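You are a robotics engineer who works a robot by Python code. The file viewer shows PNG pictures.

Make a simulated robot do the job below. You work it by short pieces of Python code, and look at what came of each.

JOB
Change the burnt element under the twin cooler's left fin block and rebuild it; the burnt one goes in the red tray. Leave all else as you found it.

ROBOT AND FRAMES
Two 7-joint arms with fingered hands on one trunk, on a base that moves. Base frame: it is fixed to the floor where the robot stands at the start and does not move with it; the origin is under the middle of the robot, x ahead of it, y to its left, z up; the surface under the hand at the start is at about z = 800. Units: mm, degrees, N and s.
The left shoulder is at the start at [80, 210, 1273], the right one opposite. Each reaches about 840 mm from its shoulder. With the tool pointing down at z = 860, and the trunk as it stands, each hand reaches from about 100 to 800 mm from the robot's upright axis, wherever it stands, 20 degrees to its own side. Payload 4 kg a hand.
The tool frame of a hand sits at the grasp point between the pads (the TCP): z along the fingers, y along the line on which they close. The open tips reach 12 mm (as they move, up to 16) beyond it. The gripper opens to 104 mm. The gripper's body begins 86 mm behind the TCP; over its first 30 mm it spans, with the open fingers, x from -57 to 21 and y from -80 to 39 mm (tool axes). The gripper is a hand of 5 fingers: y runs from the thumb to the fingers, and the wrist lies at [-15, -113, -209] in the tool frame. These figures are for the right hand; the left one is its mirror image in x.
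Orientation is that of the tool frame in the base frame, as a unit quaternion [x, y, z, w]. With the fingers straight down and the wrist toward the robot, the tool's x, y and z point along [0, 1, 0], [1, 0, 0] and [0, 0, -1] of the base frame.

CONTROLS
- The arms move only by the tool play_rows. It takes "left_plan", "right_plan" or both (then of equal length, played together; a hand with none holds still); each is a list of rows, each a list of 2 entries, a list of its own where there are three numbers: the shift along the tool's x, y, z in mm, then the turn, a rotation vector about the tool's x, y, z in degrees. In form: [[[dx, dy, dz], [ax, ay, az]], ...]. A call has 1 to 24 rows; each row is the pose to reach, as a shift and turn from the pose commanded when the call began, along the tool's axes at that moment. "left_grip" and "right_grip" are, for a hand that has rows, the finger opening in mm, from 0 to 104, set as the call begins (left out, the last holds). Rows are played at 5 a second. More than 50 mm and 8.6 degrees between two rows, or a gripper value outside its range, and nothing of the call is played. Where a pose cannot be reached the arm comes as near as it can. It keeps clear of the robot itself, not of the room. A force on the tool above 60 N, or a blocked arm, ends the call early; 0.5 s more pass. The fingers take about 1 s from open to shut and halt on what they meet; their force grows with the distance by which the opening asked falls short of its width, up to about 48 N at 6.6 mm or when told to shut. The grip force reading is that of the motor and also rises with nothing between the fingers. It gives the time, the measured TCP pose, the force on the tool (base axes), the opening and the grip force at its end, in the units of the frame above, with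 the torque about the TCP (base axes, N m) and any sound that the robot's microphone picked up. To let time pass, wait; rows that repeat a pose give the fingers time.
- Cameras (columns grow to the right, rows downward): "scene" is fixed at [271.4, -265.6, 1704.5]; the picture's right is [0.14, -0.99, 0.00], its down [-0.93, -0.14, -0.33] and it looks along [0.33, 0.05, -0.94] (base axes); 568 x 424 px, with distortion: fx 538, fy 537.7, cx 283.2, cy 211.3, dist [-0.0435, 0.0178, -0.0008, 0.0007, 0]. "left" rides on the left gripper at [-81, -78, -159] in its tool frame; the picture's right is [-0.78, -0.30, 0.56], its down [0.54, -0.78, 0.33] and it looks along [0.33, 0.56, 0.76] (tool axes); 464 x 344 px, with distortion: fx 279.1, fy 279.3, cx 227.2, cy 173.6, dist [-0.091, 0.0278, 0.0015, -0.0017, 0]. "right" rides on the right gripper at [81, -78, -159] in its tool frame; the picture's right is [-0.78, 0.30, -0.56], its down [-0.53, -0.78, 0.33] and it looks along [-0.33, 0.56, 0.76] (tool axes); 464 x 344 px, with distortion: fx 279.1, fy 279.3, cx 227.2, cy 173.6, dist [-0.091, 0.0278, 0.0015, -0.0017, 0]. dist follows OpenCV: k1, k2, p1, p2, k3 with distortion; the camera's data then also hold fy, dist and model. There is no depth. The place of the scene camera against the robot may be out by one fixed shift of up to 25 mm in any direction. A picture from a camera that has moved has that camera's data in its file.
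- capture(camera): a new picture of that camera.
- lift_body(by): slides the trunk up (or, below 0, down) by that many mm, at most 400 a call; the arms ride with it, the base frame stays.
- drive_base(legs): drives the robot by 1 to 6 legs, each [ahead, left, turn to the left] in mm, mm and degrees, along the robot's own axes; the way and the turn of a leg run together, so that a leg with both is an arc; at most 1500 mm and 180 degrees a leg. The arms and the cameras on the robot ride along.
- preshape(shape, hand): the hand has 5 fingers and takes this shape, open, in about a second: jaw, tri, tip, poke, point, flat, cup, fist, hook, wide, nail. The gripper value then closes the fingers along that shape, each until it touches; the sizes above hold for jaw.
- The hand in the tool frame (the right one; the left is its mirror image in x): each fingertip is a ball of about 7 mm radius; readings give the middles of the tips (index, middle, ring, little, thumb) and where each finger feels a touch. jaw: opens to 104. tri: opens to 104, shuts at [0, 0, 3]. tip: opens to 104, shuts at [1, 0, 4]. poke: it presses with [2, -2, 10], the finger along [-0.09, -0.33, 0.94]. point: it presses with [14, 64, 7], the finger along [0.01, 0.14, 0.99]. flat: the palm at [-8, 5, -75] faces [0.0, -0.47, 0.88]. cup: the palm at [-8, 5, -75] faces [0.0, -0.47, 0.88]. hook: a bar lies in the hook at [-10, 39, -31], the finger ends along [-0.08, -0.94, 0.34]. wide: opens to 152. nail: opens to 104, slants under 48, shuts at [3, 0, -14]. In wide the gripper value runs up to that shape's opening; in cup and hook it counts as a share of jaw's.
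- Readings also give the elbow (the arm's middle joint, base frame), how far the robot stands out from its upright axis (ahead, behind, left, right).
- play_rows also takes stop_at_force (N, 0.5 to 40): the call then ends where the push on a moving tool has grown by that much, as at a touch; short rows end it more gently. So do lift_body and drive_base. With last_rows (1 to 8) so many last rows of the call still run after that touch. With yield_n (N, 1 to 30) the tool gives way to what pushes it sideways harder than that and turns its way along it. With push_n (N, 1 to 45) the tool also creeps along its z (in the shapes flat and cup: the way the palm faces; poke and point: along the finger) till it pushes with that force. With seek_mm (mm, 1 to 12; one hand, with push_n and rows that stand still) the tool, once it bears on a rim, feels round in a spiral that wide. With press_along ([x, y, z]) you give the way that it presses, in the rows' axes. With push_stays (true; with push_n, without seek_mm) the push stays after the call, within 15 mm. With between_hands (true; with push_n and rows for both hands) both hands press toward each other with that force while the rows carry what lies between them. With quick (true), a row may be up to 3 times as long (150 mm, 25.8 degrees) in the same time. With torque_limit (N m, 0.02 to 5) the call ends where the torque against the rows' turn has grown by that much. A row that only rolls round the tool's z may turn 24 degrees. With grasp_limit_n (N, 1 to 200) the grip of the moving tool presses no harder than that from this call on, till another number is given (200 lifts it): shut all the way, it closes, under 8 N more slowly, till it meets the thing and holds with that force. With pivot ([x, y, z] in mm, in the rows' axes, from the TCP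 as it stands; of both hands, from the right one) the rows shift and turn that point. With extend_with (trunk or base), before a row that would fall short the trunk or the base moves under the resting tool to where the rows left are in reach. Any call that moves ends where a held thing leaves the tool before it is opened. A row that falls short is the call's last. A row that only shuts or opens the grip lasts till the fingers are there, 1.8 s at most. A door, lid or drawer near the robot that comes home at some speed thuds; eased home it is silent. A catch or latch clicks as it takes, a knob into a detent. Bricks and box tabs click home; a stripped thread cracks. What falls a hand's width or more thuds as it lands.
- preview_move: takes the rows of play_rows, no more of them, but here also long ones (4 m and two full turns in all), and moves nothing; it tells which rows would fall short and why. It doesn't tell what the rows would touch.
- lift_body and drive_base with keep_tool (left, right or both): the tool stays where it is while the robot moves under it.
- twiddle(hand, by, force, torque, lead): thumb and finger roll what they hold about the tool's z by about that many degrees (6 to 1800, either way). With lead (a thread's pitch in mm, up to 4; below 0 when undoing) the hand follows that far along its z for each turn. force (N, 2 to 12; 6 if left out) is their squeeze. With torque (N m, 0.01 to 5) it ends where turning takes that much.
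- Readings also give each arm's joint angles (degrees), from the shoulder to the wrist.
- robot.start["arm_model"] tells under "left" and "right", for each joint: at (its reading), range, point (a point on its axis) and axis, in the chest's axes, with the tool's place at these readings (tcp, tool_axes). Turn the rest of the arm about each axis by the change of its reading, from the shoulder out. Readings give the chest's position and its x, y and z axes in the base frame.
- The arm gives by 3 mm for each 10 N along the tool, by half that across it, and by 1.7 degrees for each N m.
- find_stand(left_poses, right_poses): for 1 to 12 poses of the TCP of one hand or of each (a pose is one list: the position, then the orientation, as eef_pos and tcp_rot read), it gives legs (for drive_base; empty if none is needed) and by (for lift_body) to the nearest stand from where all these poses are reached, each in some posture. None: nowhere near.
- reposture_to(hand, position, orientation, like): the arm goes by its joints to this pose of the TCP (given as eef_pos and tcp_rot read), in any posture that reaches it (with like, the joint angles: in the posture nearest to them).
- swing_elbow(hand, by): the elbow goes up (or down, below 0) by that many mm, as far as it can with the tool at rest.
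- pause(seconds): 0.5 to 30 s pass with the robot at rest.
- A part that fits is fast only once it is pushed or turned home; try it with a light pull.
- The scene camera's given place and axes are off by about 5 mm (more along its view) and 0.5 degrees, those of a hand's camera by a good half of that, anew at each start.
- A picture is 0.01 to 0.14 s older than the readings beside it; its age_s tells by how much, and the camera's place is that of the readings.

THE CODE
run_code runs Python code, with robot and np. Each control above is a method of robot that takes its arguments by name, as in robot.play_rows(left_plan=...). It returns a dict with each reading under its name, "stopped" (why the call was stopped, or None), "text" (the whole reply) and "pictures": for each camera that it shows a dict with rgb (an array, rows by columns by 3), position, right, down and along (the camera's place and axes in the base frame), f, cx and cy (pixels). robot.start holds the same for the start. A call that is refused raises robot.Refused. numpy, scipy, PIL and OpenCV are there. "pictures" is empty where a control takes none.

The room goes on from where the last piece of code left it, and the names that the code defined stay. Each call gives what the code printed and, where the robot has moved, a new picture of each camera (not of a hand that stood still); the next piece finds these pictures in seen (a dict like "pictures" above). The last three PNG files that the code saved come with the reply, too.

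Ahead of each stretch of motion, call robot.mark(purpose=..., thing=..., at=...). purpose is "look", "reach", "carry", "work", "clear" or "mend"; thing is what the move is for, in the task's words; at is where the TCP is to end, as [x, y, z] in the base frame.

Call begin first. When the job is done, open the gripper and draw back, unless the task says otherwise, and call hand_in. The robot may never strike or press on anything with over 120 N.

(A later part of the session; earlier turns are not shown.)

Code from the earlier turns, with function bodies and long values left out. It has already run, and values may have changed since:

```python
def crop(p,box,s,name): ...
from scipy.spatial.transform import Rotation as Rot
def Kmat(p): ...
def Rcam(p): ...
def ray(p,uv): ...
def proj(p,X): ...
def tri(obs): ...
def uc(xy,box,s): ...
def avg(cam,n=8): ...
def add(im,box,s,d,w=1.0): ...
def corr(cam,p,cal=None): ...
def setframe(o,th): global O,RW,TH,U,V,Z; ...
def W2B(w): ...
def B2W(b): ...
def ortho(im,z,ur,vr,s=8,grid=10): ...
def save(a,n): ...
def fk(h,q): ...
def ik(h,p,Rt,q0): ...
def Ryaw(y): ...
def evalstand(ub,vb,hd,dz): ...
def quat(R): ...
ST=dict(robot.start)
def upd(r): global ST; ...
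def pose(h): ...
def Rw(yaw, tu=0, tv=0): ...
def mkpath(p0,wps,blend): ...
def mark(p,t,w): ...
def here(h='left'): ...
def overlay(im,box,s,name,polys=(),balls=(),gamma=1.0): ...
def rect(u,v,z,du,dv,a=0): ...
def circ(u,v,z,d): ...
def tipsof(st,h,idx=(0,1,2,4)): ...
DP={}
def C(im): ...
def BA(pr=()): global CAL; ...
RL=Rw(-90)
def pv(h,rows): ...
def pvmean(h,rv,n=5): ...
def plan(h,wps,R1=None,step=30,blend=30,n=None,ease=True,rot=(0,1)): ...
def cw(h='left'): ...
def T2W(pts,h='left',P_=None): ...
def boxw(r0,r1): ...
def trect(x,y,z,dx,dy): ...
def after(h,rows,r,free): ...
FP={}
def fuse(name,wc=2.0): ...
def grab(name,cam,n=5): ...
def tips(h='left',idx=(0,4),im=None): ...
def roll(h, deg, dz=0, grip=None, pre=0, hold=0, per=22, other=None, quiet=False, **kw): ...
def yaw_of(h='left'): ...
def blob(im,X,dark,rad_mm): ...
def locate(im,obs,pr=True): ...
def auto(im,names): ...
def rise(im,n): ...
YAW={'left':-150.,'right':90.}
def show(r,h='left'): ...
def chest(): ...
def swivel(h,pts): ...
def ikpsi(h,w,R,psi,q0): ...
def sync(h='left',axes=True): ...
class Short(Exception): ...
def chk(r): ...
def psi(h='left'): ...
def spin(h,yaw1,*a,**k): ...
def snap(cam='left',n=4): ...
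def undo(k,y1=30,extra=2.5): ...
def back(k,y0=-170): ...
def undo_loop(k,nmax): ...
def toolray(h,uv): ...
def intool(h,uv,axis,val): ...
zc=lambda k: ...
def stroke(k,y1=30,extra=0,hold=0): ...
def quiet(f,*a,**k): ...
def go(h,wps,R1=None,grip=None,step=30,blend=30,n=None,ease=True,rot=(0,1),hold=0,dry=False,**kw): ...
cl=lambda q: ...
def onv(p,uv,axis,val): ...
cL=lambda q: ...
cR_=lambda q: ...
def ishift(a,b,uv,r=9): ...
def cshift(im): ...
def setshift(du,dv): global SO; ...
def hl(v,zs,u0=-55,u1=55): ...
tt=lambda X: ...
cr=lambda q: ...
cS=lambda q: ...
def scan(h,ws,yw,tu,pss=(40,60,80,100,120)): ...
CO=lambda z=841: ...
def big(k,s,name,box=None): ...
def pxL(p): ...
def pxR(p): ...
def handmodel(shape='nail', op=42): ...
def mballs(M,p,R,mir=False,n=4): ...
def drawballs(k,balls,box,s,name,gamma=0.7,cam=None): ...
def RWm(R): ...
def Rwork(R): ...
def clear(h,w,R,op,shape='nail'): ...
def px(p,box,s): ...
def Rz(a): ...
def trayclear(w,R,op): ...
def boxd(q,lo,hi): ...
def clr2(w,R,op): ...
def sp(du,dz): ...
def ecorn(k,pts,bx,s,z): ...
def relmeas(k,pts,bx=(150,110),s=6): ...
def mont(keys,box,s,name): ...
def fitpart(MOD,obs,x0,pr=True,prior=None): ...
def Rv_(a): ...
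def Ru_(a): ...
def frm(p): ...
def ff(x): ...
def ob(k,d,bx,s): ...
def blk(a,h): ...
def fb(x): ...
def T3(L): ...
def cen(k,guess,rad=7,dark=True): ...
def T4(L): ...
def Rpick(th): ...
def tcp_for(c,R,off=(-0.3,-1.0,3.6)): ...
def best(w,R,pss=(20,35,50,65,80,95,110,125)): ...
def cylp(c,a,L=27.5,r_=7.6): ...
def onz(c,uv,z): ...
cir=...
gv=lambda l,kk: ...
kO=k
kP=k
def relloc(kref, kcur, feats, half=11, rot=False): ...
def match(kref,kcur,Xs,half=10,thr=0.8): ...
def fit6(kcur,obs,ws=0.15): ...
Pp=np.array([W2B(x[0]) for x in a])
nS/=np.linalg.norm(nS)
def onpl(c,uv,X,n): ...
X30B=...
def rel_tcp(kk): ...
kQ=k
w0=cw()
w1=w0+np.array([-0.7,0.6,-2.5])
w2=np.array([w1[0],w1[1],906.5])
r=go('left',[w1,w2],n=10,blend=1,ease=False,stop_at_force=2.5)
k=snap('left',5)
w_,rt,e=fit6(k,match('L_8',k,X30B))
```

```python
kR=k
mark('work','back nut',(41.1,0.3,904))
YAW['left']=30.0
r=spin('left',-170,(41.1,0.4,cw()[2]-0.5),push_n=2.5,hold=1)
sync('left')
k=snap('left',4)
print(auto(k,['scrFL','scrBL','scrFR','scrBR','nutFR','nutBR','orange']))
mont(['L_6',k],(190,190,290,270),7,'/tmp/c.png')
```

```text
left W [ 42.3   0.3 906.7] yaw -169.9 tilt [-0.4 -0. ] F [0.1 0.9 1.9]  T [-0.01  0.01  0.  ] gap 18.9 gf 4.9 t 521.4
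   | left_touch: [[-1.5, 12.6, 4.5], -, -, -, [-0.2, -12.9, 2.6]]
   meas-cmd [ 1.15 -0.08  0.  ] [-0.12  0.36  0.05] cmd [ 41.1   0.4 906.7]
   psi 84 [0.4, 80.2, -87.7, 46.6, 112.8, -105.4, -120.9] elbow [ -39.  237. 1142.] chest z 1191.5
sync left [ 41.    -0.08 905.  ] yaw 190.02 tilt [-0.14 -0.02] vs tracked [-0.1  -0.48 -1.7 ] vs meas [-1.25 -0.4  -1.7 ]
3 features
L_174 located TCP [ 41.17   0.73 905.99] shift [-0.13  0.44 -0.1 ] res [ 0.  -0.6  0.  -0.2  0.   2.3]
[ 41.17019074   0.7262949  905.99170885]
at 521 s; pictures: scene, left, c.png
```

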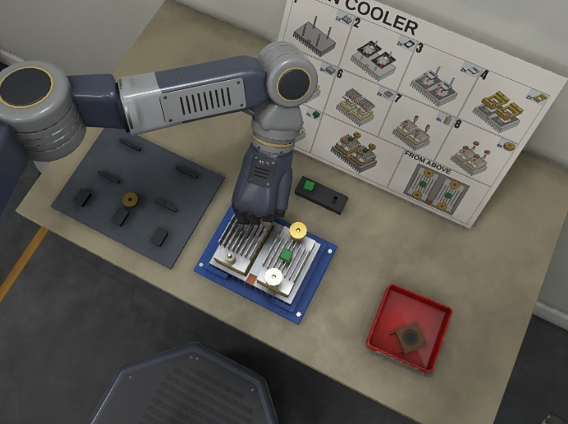

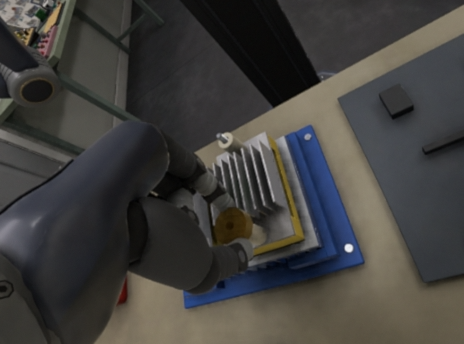

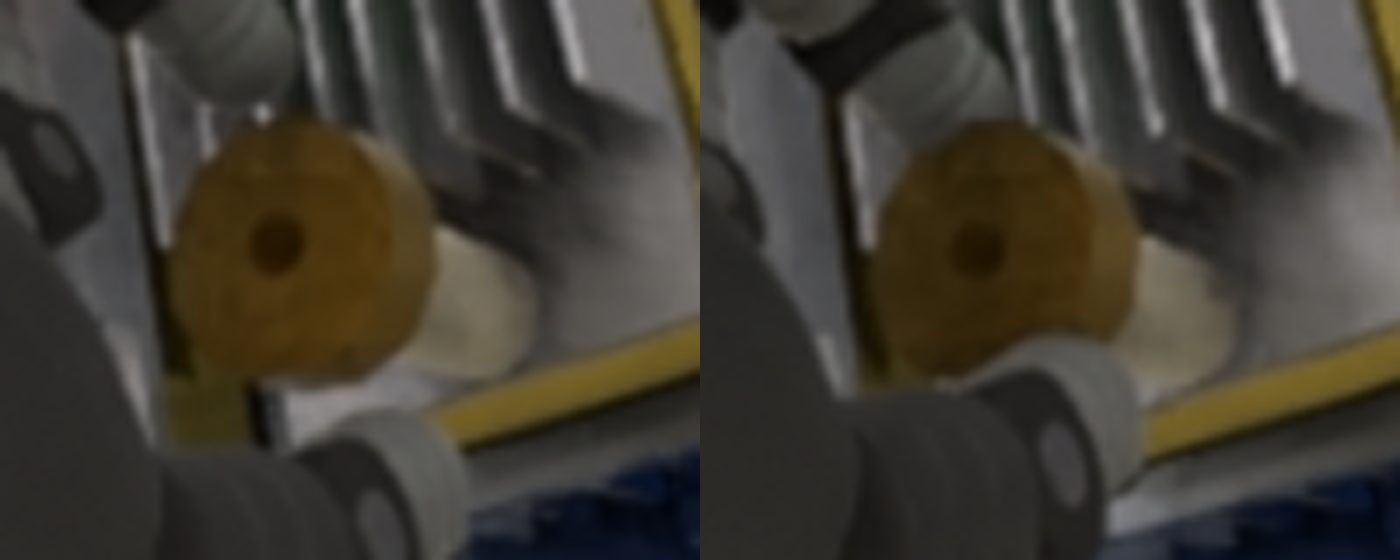

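```python
DP.pop(k,None);print(YAW)
DOWN={'B':200.,'F':0.}
zt=lambda k_:907.4-DOWN[k_]/360*0.92-0.3
NPt={'B':np.array([41.1,0.2]),'F':np.array([-41.0,-0.1])}
def wind(k_,y0=30): return spin('left',y0,(*NPt[k_],zt(k_)),grip=35,pre=1)
def tight(k_,y1=-170,lim=0.06,per=20,gl=6,hold=0):
    y0=YAW['left'];z1=zt(k_)-(y0-y1)/360*0.92
    r=spin('left',y1,(*NPt[k_],z1),grip=12,pre=2,per=per,hold=hold,grasp_limit_n=gl,torque_limit=lim)
    DOWN[k_]+=y0-YAW['left'];print('   turned',k_,round(DOWN[k_]));return r
r=wind('B');k1=snap('left',3)
r=tight('B');k2=snap('left',3)
if r['stopped'] is None:
    r=wind('B');k3=snap('left',3)
    r=tight('B');k4=snap('left',3)
    mont([k1,k3],(190,190,290,270),7,'/tmp/b.png');mont([k2,k4],(190,190,290,270),7,'/tmp/c.png')
```

```text
{'left': np.float64(-170.0006947581135), 'right': np.float64(0.0)}
left W [ 40.8  -0.2 907.2] yaw 29.9 tilt [ 0.1 -0. ] F [-0.2 -0.3 -0.4]  T [-0.01 -0.    0.03] gap 36.2 gf 0.2 t 525.2
   meas-cmd [-0.27 -0.36  0.61] [-0.02 -0.25 -0.08] cmd [ 41.1   0.2 906.6]
   psi 78 [5.0, 73.2, -90.4, 95.0, 39.5, -108.1, 113.8] elbow [ -48.  258. 1107.] chest z 1193.1
left W [ 39.6  -0.4 907.8] yaw -169.9 tilt [-0.3 -0.1] F [-1.5 -1.6  0.4]  T [-0.03  0.03  0.05] gap 22.5 gf 3.5 t 529.2
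   | left_touch: [[-0.5, 12.6, 3.9], -, -, -, [2.9, -13.2, 3.4]]
   meas-cmd [-1.47 -0.55  1.72] [-0.06  0.17  0.05] cmd [ 41.1   0.2 906.1]
   psi 89 [0.6, 82.3, -92.5, 46.9, 117.3, -103.4, -121.9] elbow [ -39.  240. 1153.] chest z 1191.4
   turned B 400
left W [ 40.   -0.  908.1] yaw 30.0 tilt [0.  0.1] F [-0.1 -0.1 -0.7]  T [ 0.   -0.01  0.01] gap 34.6 gf 0.0 t 533.0
   meas-cmd [-1.06 -0.2   2.02] [ 0.13 -0.18  0.01] cmd [ 41.1   0.2 906.1]
   psi 88 [4.4, 80.4, -97.3, 94.9, 47.8, -102.9, 119.4] elbow [ -38.  256. 1144.] chest z 1194.4
left W [ 39.8  -0.4 907.7] yaw -170.1 tilt [-0.5 -0.1] F [-0.  -1.5 -0.9]  T [0.01 0.   0.  ] gap 19.8 gf 5.8 t 536.7
   | left_touch: [[1.3, 11.7, 3.8], -, -, -, [-0.8, -14.2, 3.5]]
   meas-cmd [-1.34 -0.61  2.13] [-0.1   0.33 -0.11] cmd [ 41.1   0.2 905.6]
   psi 90 [0.4, 82.4, -93.3, 46.6, 118.0, -103.2, -122.3] elbow [ -38.  236. 1154.] chest z 1192.1
   turned B 600
at 537 s; pictures: scene, b.png, c.png
```

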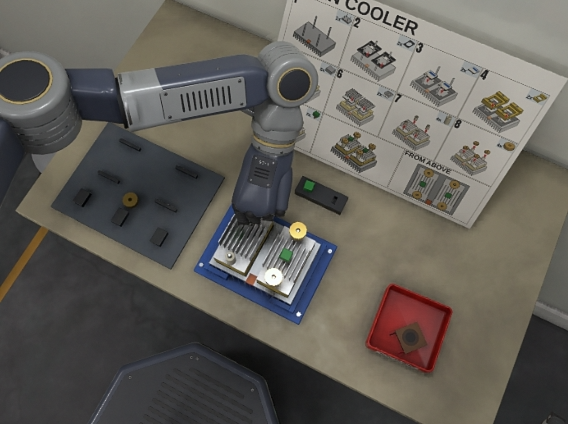

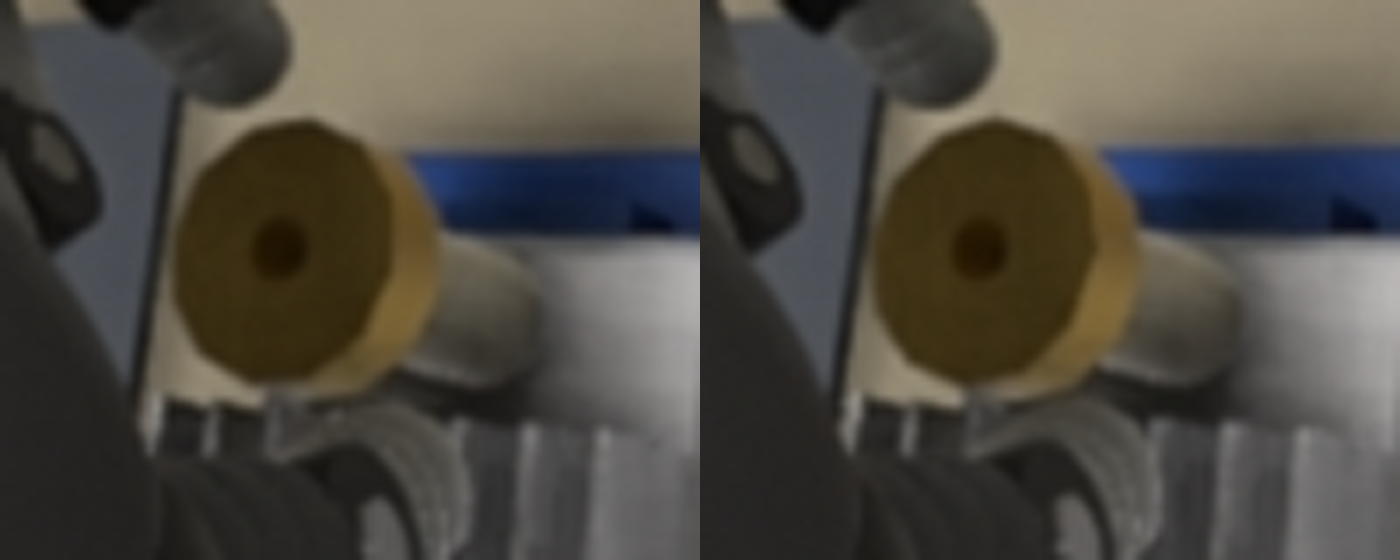

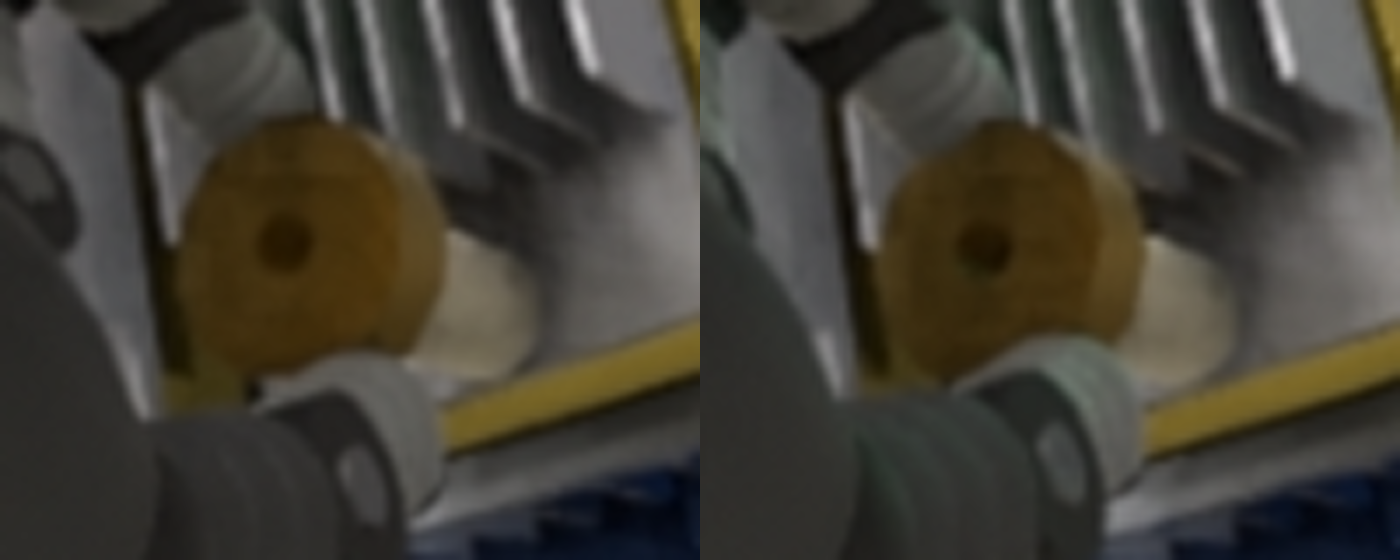

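```python
sync('left')
def nutz30(key,S_=(41.09,0.05),ref='L_8',X=None):
    w_,rt,e=fit6(key,match(ref,key,X or X30B));uv=cen(key,(229.5,225),4.5)
    p,R=FP[key];Rr=Rot.from_rotvec(np.radians(rt)).as_matrix()
    o,d=ray(C(key),uv);o=B2W(W2B(w_)+Rr@(o-p));d=RW@Rr@d
    t=((np.array(S_)-o[:2])@d[:2])/(d[:2]@d[:2]);P=o+t*d
    return w_.round(2),P.round(2),uv.round(2)
for key in('L_1','L_3','L_5','L_7',kR,k1,k3): print(key,nutz30(key))
print(k1,k2,k3,k4)
```

```text
sync left [ 41.28   0.2  906.  ] yaw 189.95 tilt [0. 0.] vs tracked [ 0.18 -0.    0.43] vs meas [ 1.52  0.61 -1.7 ]
L_1 (array([ 41.53,   1.08, 907.93]), array([ 40.74,   0.14, 905.97]), array([232.59, 225.96]))
L_3 (array([ 41.51,   1.06, 909.03]), array([ 40.52,   0.19, 906.7 ]), array([232.15, 226.3 ]))
L_5 (array([ 41.26,   0.86, 909.44]), array([ 40.6 ,   0.17, 907.32]), array([232.38, 225.24]))
L_7 (array([ 41.41,   0.61, 910.53]), array([ 40.79,   0.12, 908.2 ]), array([231.84, 225.64]))
L_173 (array([ 41.8 ,   0.29, 908.65]), array([ 40.95,   0.08, 908.35]), array([230.24, 225.71]))
L_175 (array([ 41.9 ,   0.06, 907.88]), array([ 41.33,  -0.01, 907.66]), array([230.05, 225.28]))
L_177 (array([ 41.57,   0.31, 907.14]), array([ 40.89,   0.1 , 907.28]), array([229.92, 225.35]))
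L_175 L_176 L_177 L_178
at 537 s; pictures: scene
```

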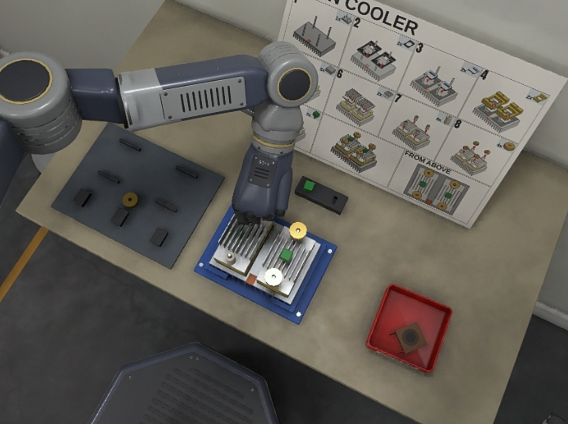

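```python
for i in range(4):
    r=wind('B');kk=snap('left',3);print('   nut',nutz30(kk)[:2])
    r=tight('B')
    if r['stopped'] is not None: break
```

```text
left W [ 41.3   0.4 906.9] yaw 30.2 tilt [ 0.1 -0. ] F [-0.6  0.6 -0.5]  T [-0.01 -0.   -0.03] gap 35.7 gf 0.0 t 540.9
   meas-cmd [0.17 0.21 1.33] [-0.04 -0.11  0.21] cmd [ 41.1   0.2 905.6]
   psi 98 [3.0, 88.1, -104.3, 94.9, 55.9, -96.6, 124.3] elbow [ -36.  249. 1189.] chest z 1192.7
   nut (array([ 41.48,   1.01, 906.43]), array([ 41.05,   0.06, 906.34]))
left W [ 41.2   0.2 906.4] yaw -169.9 tilt [-0.4 -0.2] F [ 0.5 -1.5 -0.5]  T [ 0.   -0.03  0.08] gap 23.4 gf 6.0 t 544.5
   | left_touch: [[-0.4, 12.2, 3.6], -, -, -, [-0.5, -12.7, 3.0]]
   meas-cmd [ 0.14 -0.01  1.34] [-0.18  0.37  0.05] cmd [ 41.1   0.2 905.1]
   psi 94 [0.5, 84.1, -96.6, 46.9, 121.3, -102.0, -122.8] elbow [ -38.  234. 1163.] chest z 1189.7
   turned B 800
left W [ 40.6   0.7 905.8] yaw 30.1 tilt [0.3 0. ] F [ 0.9 -0.   0.7]  T [-0.01 -0.    0.01] gap 36.3 gf 0.0 t 548.5
   meas-cmd [-0.46  0.53  0.74] [ 0.03 -0.25  0.1 ] cmd [ 41.1   0.2 905.1]
   psi 102 [2.1, 90.5, -106.6, 94.9, 58.1, -94.8, 125.9] elbow [ -34.  244. 1199.] chest z 1192.0
   nut (array([ 41.19,   0.64, 905.88]), array([ 41.07,   0.05, 906.06]))
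left W [ 40.6   1.5 904.2] yaw -170.1 tilt [-0.4 -0. ] F [ 2.1 -0.5 -0.7]  T [-0.02 -0.03  0.03] gap 20.1 gf 6.1 t 552.2
   | left_touch: [[0.5, 12.9, 4.3], -, -, -, [0.8, -12.1, 3.1]]
   meas-cmd [-0.53  1.35 -0.34] [-0.02  0.41 -0.11] cmd [ 41.1   0.2 904.5]
   psi 93 [0.3, 83.4, -95.8, 46.5, 120.2, -102.4, -123.0] elbow [ -37.  237. 1159.] chest z 1191.4
   turned B 1000
left W [ 40.7   1.5 904.6] yaw 30.1 tilt [-0.  -0.1] F [ 0.2 -0.7  0.3]  T [0.04 0.   0.03] gap 33.9 gf 0.1 t 556.1
   meas-cmd [-0.4   1.29  0.06] [-0.11  0.04  0.1 ] cmd [ 41.1   0.2 904.5]
   psi 101 [2.7, 89.4, -106.2, 94.9, 57.1, -94.9, 125.5] elbow [ -36.  247. 1197.] chest z 1194.2
   nut (array([ 41.88,   0.77, 905.24]), array([ 41.18,   0.03, 905.29]))
left W [ 42.5  -1.1 904.1] yaw -169.9 tilt [-0.2 -0.3] F [-2.  -1.3 -0.6]  T [-0.01  0.02  0.07] gap 22.8 gf 6.0 t 559.7
   | left_touch: [[0.4, 12.4, 3.3], -, -, -, [-0.6, -13.2, 2.7]]
   meas-cmd [ 1.41 -1.27  0.07] [-0.3   0.18  0.14] cmd [ 41.1   0.2 904. ]
   psi 93 [0.5, 83.8, -95.8, 47.0, 120.6, -102.0, -122.5] elbow [ -33.  236. 1159.] chest z 1188.4
   turned B 1200
left W [ 41.6   0.8 904.4] yaw 29.9 tilt [-0.  -0.4] F [-0.3  0.4  0.5]  T [-0.03 -0.    0.03] gap 34.2 gf 0.2 t 563.6
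   meas-cmd [0.45 0.63 0.37] [-0.36  0.01 -0.07] cmd [ 41.1   0.2 904. ]
   psi 100 [2.9, 89.0, -105.9, 94.9, 56.7, -94.9, 125.3] elbow [ -36.  248. 1194.] chest z 1195.0
   nut (array([ 41.91,   0.5 , 904.87]), array([ 41.03,   0.06, 905.14]))
left W [ 41.4  -0.6 904. ] yaw -169.8 tilt [-0.3 -0.3] F [-1.2 -0.8  0.3]  T [ 0.01 -0.03  0.05] gap 21.4 gf 5.5 t 567.2
   | left_touch: [[-0.4, 11.7, 3.4], -, -, -, [0.1, -13.3, 3.3]]
   meas-cmd [ 0.3  -0.8   0.48] [-0.34  0.33  0.21] cmd [ 41.1   0.2 903.5]
   psi 92 [0.6, 83.3, -95.5, 46.8, 120.2, -102.1, -122.7] elbow [ -37.  237. 1159.] chest z 1191.9
   turned B 1400
at 567 s; pictures: scene
```

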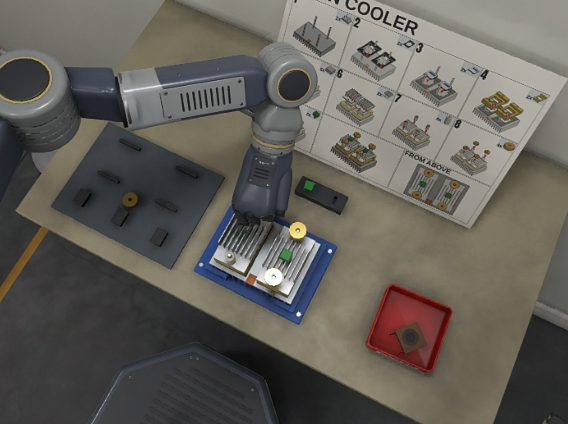

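```python
zt=lambda k_:max(908.0-DOWN[k_]/360*1.0,903.2)-0.3
r=wind('B');kk=snap('left',3);print('   nut',nutz30(kk)[:2])
r=tight('B',per=14,hold=2)
kS=snap('left',3)
```

```text
left W [ 41.2  -0.6 904.1] yaw 29.9 tilt [-0.2 -0.2] F [0.1 0.1 0.4]  T [-0.02  0.02  0.03] gap 33.7 gf 0.1 t 571.1
   meas-cmd [ 0.08 -0.77  0.29] [-0.17  0.19 -0.07] cmd [ 41.1   0.2 903.8]
   psi 100 [2.8, 88.8, -105.2, 94.9, 56.7, -95.8, 124.9] elbow [ -34.  245. 1193.] chest z 1192.9
   nut (array([ 40.99,   0.08, 904.44]), array([ 40.85,   0.11, 904.04]))
left W [ 41.8  -0.8 903.9] yaw -169.9 tilt [-0.3  0.2] F [ 1.9 -0.5  2.2] Fm [ 1.1 -0.4  1. ] T [ 0.01 -0.02  0.04] gap 23.5 gf 5.7 t 576.2
   | left_touch: [[-1.2, 11.9, 4.4], -, -, -, [0.8, -12.8, 1.8]]
   meas-cmd [ 0.68 -0.99  0.6 ] [0.18 0.3  0.05] cmd [ 41.1   0.2 903.3]
   psi 96 [0.2, 84.8, -98.4, 46.8, 122.9, -101.3, -123.0] elbow [ -35.  235. 1164.] chest z 1189.3
   turned B 1600
at 576 s; pictures: scene
```

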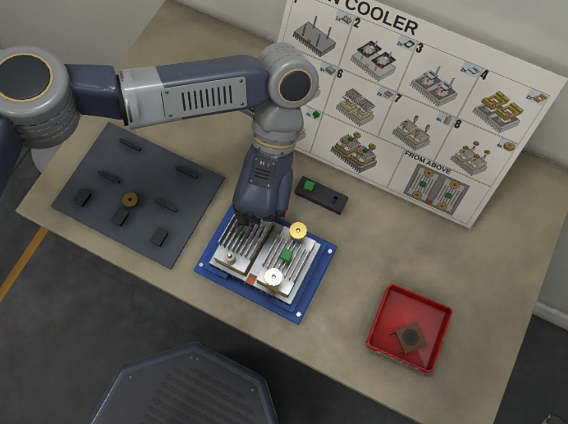

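```python
NF=np.array([-17.9,220.2]);mark('reach','front nut',(*NF,819))
c_=cw()
r=go('left',[c_],n=1,grip=35)
r=go('left',[c_+[0,0,30],(10,120,925),(-17,215,875),(*NF,842)],R1=RL,n=17,blend=35,rot=(0.12,0.9),hold=1)
k=snap('left',5);psi('left')
overlay(k,(185,180,305,290),7,'/tmp/a.png',polys=[cir(NF,13,818.6),cir(NF,2.7,818.6)],balls=tips('left',(0,4),k))
```

```text
left W [ 41.4  -0.5 903.6] yaw -169.9 tilt [-0.3  0.2] F [-0.2 -0.4 -0.5] Fm [ 0.4 -0.1  0.3] T [-0.02  0.   -0.05] gap 33.8 gf 0.2 t 577.7
   meas-cmd [ 0.27 -0.7   0.3 ] [0.18 0.3  0.05] cmd [ 41.1   0.2 903.3]
left W [-18.2 220.3 843.3] yaw -89.9 tilt [-0.   0.2] F [ 0.1 -0.8  0.7]  T [-0.01 -0.04 -0.02] gap 35.7 gf 0.1 t 582.3
   meas-cmd [-0.25  0.06  1.3 ] [0.23 0.04 0.12] cmd [-17.9 220.2 842. ]
   psi 96 [67.8, 79.6, -109.9, 94.4, 115.5, -57.2, -77.0] elbow [-241.  493. 1143.] chest z 1192.1
at 582 s; pictures: scene, left, a.png
```

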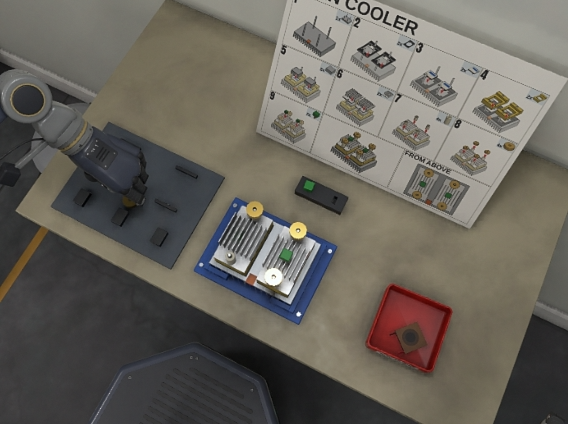

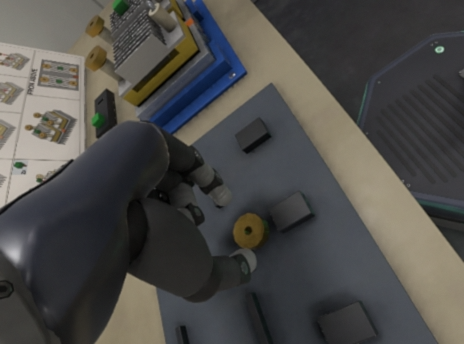

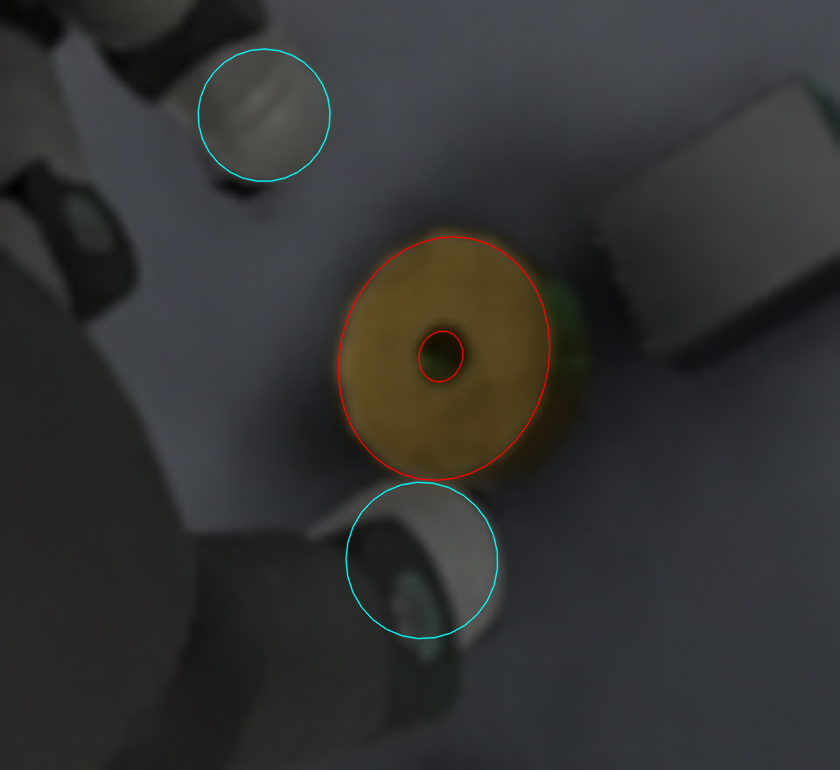

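```python
w=np.array([-18.1,220.0,819.0])
r=go('left',[w],n=6,stop_at_force=4)
if r['stopped'] is not None: sync('left')
r=go('left',[cw()],n=1,grip=12,hold=3,grasp_limit_n=5)
k=snap('left',4);kT=k
print(ST['left_fingertips'])
mont([kO,k],(180,180,300,290),5,'/tmp/a.png')
```

```text
left W [-18.5 221.  819.7] yaw -89.9 tilt [-0.2  0.2] F [-0.5  0.   0.5]  T [-0.01 -0.   -0.02] gap 35.7 gf 0.0 t 583.8
   meas-cmd [-0.4   0.98  0.7 ] [0.21 0.15 0.12] cmd [-18.1 220.  819. ]
left W [-18.6 220.9 819.9] yaw -89.9 tilt [-0.   0.2] F [-1.  -0.9  0.2] Fm [0.  0.4 0.1] T [-0.01 -0.01 -0.01] gap 21.0 gf 5.0 t 585.3
   | left_touch: [[0.2, 12.6, 3.3], -, -, -, [0.6, -13.4, 2.6]]
   meas-cmd [-0.5   0.95  0.9 ] [0.23 0.04 0.12] cmd [-18.1 220.  819. ]
[[-0.6, 18.0, 4.3], [7.5, -4.2, -56.5], [25.0, -6.1, -62.8], [35.1, -6.8, -68.8], [0.8, -19.3, 3.7]]
at 585 s; pictures: scene, left, a.png
```

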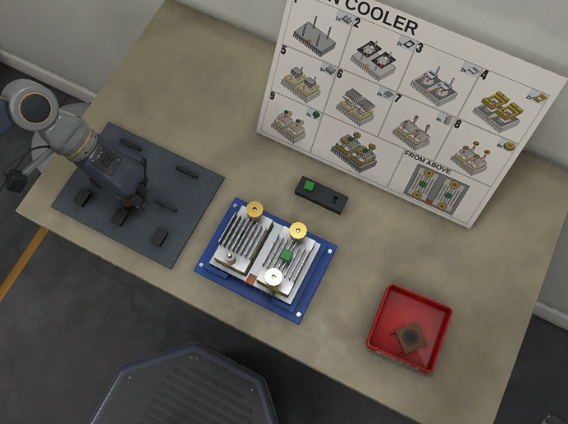

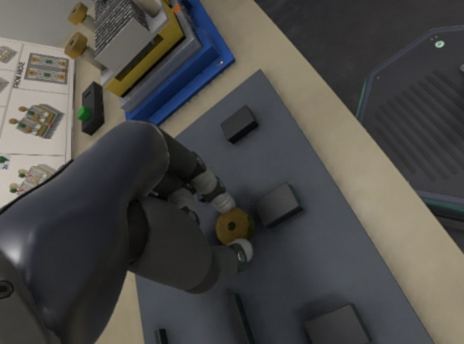

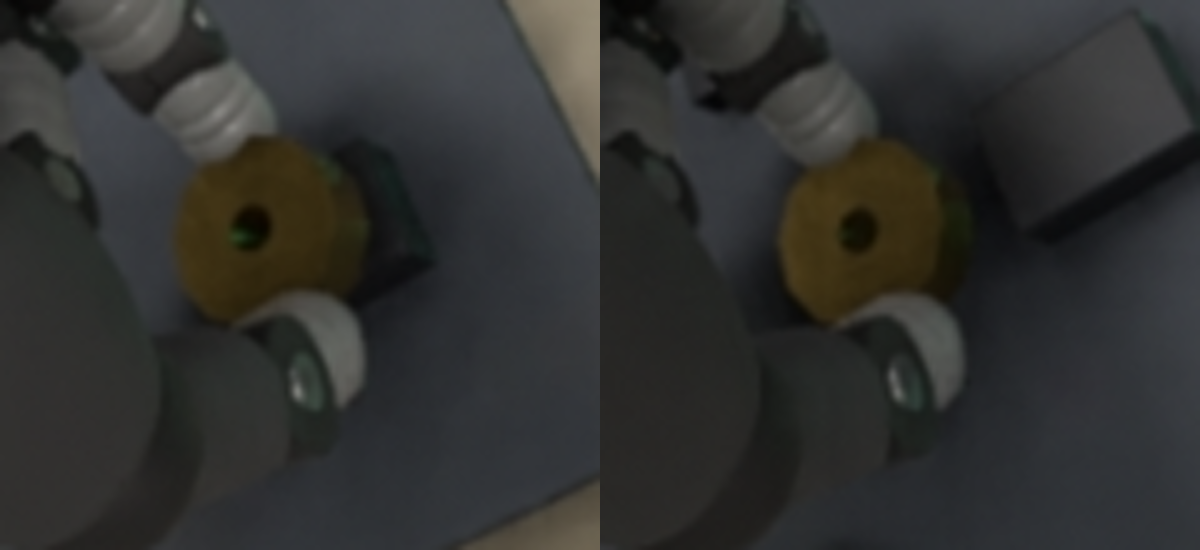

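```python
w=np.array([-40.7,0.4,920.5]);mark('carry','front nut',(-40.7,0.4,909))
c_=cw()
r=go('left',[c_+[0,0,40],(-35,125,922),(-41,12,933),w],R1=Rw(30),n=23,blend=35,rot=(0.08,0.95),hold=1)
k=snap('left',5);kU=k;psi('left')
overlay('L_14',(0,0,464,344),2,'/tmp/a.png');overlay(k,(0,0,464,344),2,'/tmp/b.png')
mont(['L_14',k],(205,200,275,255),8,'/tmp/c.png');print('L_14' in DP)
```

```text
left W [-40.7   0.4 919.8] yaw 29.9 tilt [-0.1 -0.1] F [-0.6 -0.8 -0.3]  T [-0.01 -0.03 -0.02] gap 21.8 gf 4.6 t 591.1
   | left_touch: [[-0.5, 12.5, 3.8], -, -, -, [-0.8, -13.0, 2.4]]
   meas-cmd [-0.03 -0.01 -0.7 ] [-0.07  0.15 -0.07] cmd [-40.7   0.4 920.5]
   psi 94 [-0.1, 86.8, -100.8, 108.2, 58.7, -108.5, 136.7] elbow [ -38.  236. 1176.] chest z 1190.0
False
at 591 s; pictures: scene, left, a.png, b.png, c.png
```

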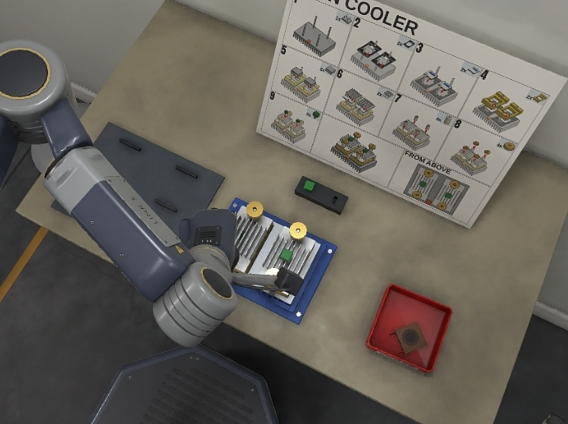

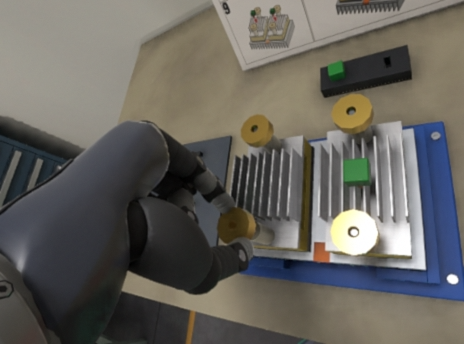

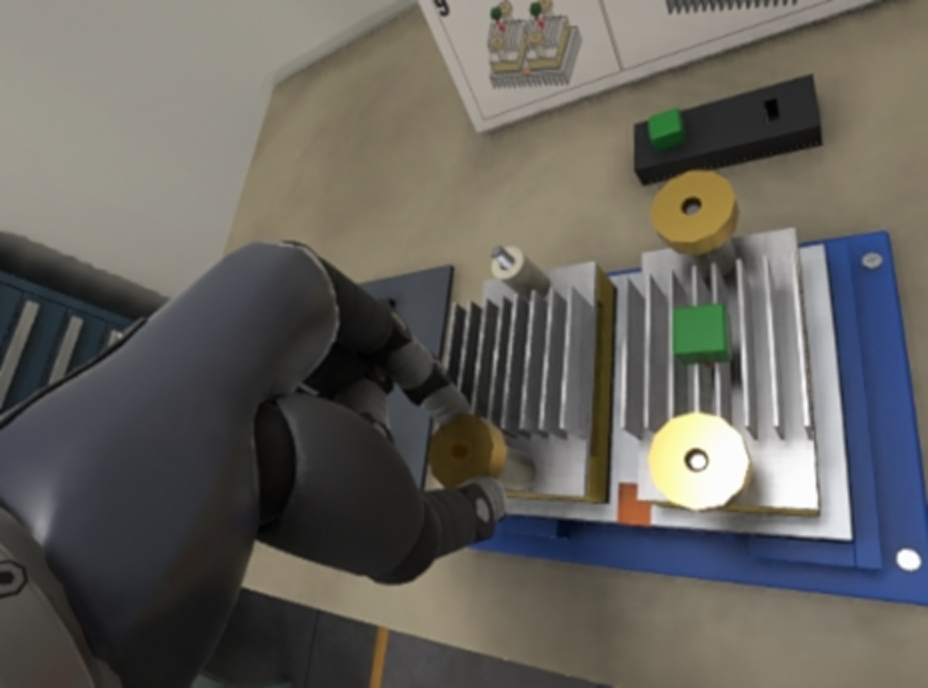

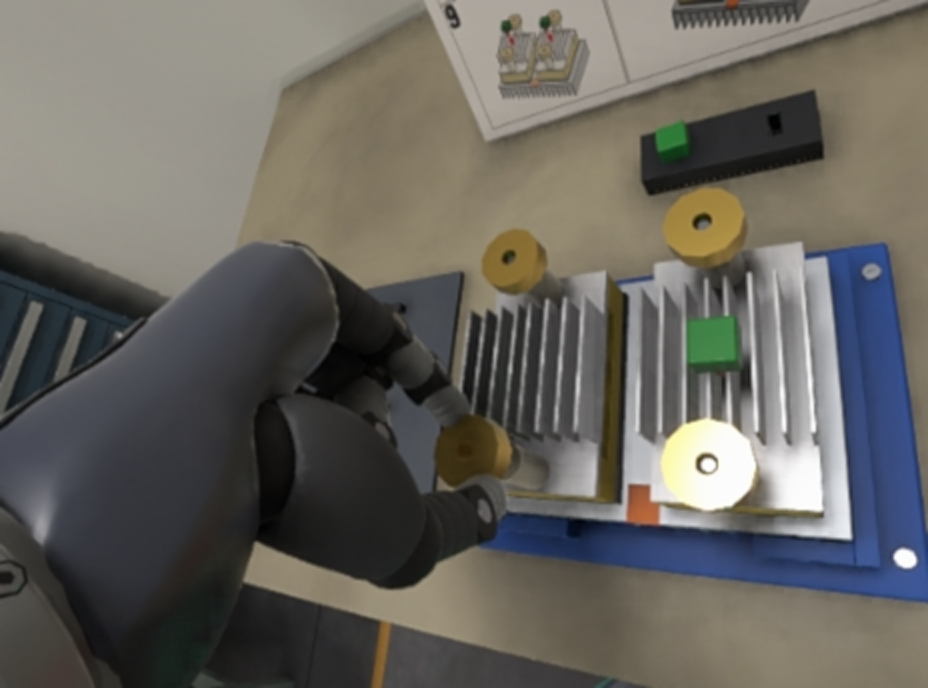

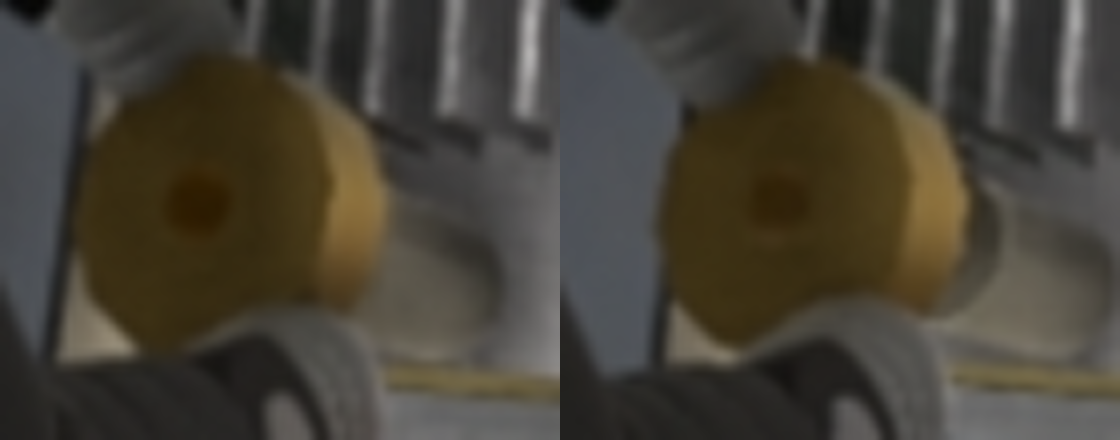

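```python
A=C('L_14')
X30F=[(onz(A,uv,z),Z) for uv,z in [((349,230),903.4),((346,103),903.4),((454,279),808),((435,130),808),((333,64),828),((385,54),817),((405,40),817),((321,90),802),((424,267),830),((317,260),830),((338,155),898),((362,180),898),((226,133),803),((408,255),860),((299,133),863),((397,116),863)]]
X30F+=[(onpl(A,uv,Pp[0],nS),nS) for uv in((239,65),(262,35),(285,20),(311,35))]
w_,rt,e=fit6(kU,match('L_14',kU,X30F));print(B2W(FP[kU][0]).round(2),'->',w_.round(2),rt.round(2),np.abs(e).mean().round(2),len(e)//2)
for key,g,tcp in(('L_14',(198,204),B2W(FP['L_14'][0])),(kU,(220,202),w_)):
    uv=px(g,(205,200),8)
    for y in(-0.9,-0.55,-0.2):
        t=intool('left',uv,1,y);print(key,t.round(2),(tcp+RW@FP[key][1]@t).round(2))
mont([kT,kU,kQ],(205,200,265,255),8,'/tmp/c.png')
print(ST['left_fingertips'])
```

```text
[-40.65   0.24 920.43] -> [-41.45   0.65 920.78] [-0.32 -0.06 -0.01] 0.27 19
L_14 [-0.17 -0.9  -1.54] [-41.26  -1.12 911.05]
L_14 [ 0.2  -0.55 -0.83] [-41.14  -0.62 910.34]
L_14 [ 0.56 -0.2  -0.12] [-41.02  -0.13 909.63]
L_187 [-1.26 -0.9   0.31] [-41.6   -0.89 920.47]
L_187 [-0.9  -0.55  1.02] [-41.48  -0.4  919.75]
L_187 [-0.54 -0.2   1.74] [-41.36   0.09 919.04]
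[[-0.6, 18.0, 4.3], [7.8, -3.2, -57.5], [24.7, -4.7, -64.1], [36.0, -5.5, -69.5], [-1.1, -19.0, 2.6]]
at 591 s; pictures: c.png
```

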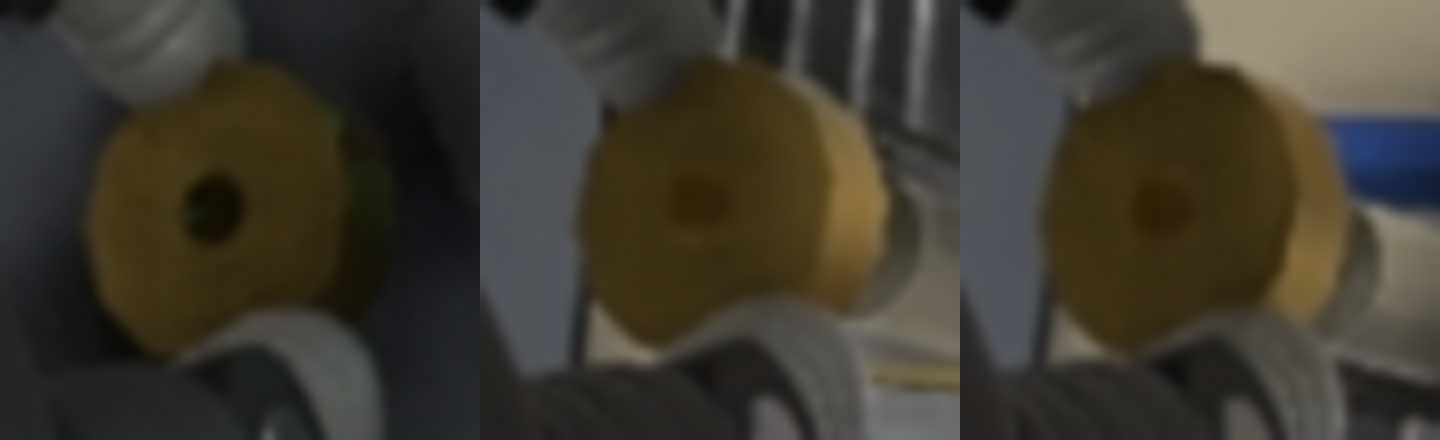

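```python
w0=cw();w1=w0+np.array([0.35,0.0,-3.5]);w2=np.array([w1[0],w1[1],907.2])
r=go('left',[w1,w2],n=10,blend=1,ease=False,stop_at_force=2.5)
sync('left')
k=snap('left',5);kV=k
w_,rt,e=fit6(k,match('L_14',k,X30F));print(B2W(FP[k][0]).round(2),'->',w_.round(2),rt.round(2),np.abs(e).mean().round(2))
mont(['L_14',kU,k],(205,200,275,255),7,'/tmp/c.png')
for key in('L_14',k): print(key,nutz30(key,(-41.05,-0.3),'L_14',X30F))
```

```text
left W [-39.8  -0.7 909.6] yaw 29.9 tilt [-0.1  0. ] F [-0.2 -0.8  0.4]  T [ 0.01  0.01 -0.03] gap 21.7 gf 5.3 t 593.8
   | left_touch: [[0.2, 11.6, 4.1], -, -, -, [-0.8, -13.3, 3.3]]
   | stopped in row 10 (left hand): the force on the tool changed by as much as was asked; the commanded pose now lies on the row's line, as far along as the tool got
   meas-cmd [ 0.51 -1.08 -0.  ] [ 0.04  0.11 -0.07] cmd [-40.4   0.4 909.6]
sync left [-40.51   0.53 909.17] yaw 30.04 tilt [-0.08  0.08] vs tracked [-0.16  0.13 -0.43] vs meas [-0.68  1.21 -0.43]
[-40.24   0.03 909.25] -> [-40.48   0.17 909.95] [-0.36 -0.03 -0.02] 0.3
L_14 (array([-40.57,  -0.52, 909.51]), array([-41.15,  -0.28, 909.5 ]), array([229.5 , 225.23]))
L_188 (array([-40.48,   0.17, 909.95]), array([-41.07,  -0.29, 908.45]), array([231.55, 225.68]))
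at 594 s; pictures: scene, left, c.png
```

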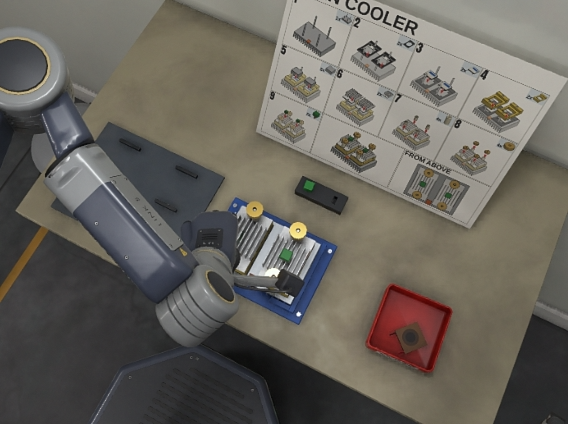

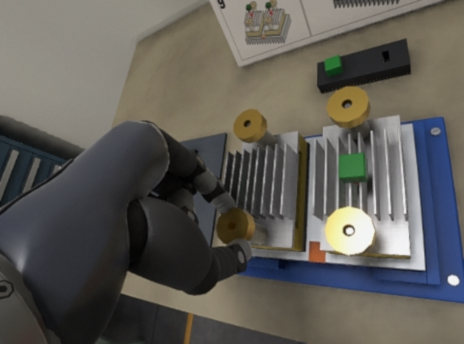

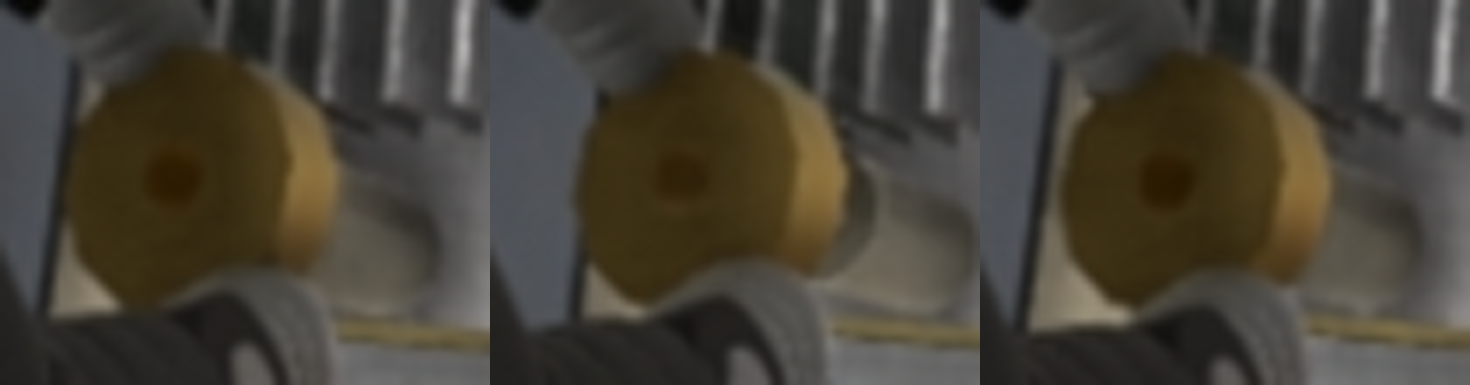

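```python
mark('work','front nut',(-41,0,904))
YAW['left']=30.04
NPt['F']=np.array([-40.9,0.0])
nzF=lambda key:nutz30(key,(-41.05,-0.3),'L_14',X30F)
r=spin('left',-170,(*NPt['F'],cw()[2]-0.5),push_n=2.5,hold=1)
sync('left');DOWN['F']=200.
for i in range(2):
    r=wind('F');kk=snap('left',3);print('   nut',nzF(kk)[:2])
    r=tight('F')
    if r['stopped'] is not None: break
```

```text
left W [-42.4  -0.8 906.9] yaw -170.1 tilt [-0.7 -0.1] F [2.2 2.2 3. ]  T [ 0.04 -0.02  0.03] gap 22.0 gf 4.7 t 597.0
   | left_touch: [[-0.6, 12.6, 4.4], -, -, -, [-0.4, -14.3, 3.4]]
   meas-cmd [-1.53 -0.82  0.  ] [-0.19  0.64 -0.11] cmd [-40.9  -0.  906.9]
   psi 96 [8.7, 85.7, -99.9, 72.0, 124.8, -91.5, -109.9] elbow [ -42.  278. 1170.] chest z 1190.4
sync left [-41.17  -0.51 907.03] yaw 190.0 tilt [-0.02  0.14] vs tracked [-0.27 -0.51  0.13] vs meas [1.26 0.31 0.13]
left W [-40.7   0.3 907.6] yaw 30.3 tilt [-0.3 -0.2] F [-0.   0.4 -0.7]  T [ 0.01 -0.02 -0.01] gap 34.8 gf 0.0 t 602.1
   meas-cmd [0.2  0.3  0.46] [-0.38  0.31  0.26] cmd [-40.9  -0.  907.1]
   psi 81 [1.5, 75.4, -95.3, 107.4, 47.2, -115.1, 130.4] elbow [ -44.  241. 1116.] chest z 1189.5
   nut (array([-40.14,   0.76, 907.63]), array([-41.02,  -0.31, 907.37]))
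left W [-40.8   0.  907.1] yaw -170.1 tilt [-0.2 -0. ] F [-1.  -1.5 -0.1]  T [0.01 0.   0.  ] gap 22.7 gf 5.9 t 606.1
   | left_touch: [[-0.1, 12.9, 4.0], -, -, -, [-0.2, -12.6, 1.9]]
   meas-cmd [0.08 0.04 0.47] [-0.18  0.13 -0.11] cmd [-40.9  -0.  906.6]
   psi 93 [9.3, 84.1, -97.5, 72.4, 122.0, -92.6, -108.7] elbow [ -45.  283. 1163.] chest z 1189.2
   turned F 400
left W [-41.5   2.1 906. ] yaw 29.9 tilt [-0.1  0.1] F [-0.5 -0.9 -0.6]  T [-0.01  0.03  0.01] gap 35.4 gf 0.0 t 610.2
   meas-cmd [-0.62  2.13 -0.59] [ 0.01  0.04 -0.07] cmd [-40.9  -0.  906.6]
   psi 94 [-0.4, 85.4, -102.7, 107.5, 57.0, -107.4, 137.1] elbow [ -35.  231. 1167.] chest z 1188.2
   nut (array([-40.79,   0.73, 907.21]), array([-41.04,  -0.3 , 907.01]))
left W [-43.    0.  904.7] yaw -170.1 tilt [-0.7 -0. ] F [-1.6 -1.  -0.1]  T [ 0.02 -0.03  0.03] gap 23.7 gf 5.9 t 614.5
   | left_touch: [[-1.9, 12.5, 3.6], -, -, -, [0.9, -13.2, 2.4]]
   meas-cmd [-2.13  0.03 -1.38] [-0.14  0.64 -0.11] cmd [-40.9  -0.  906.1]
   psi 90 [9.2, 82.1, -95.8, 72.0, 120.0, -93.9, -108.3] elbow [ -43.  283. 1153.] chest z 1192.3
   turned F 600
at 615 s; pictures: scene, left
```

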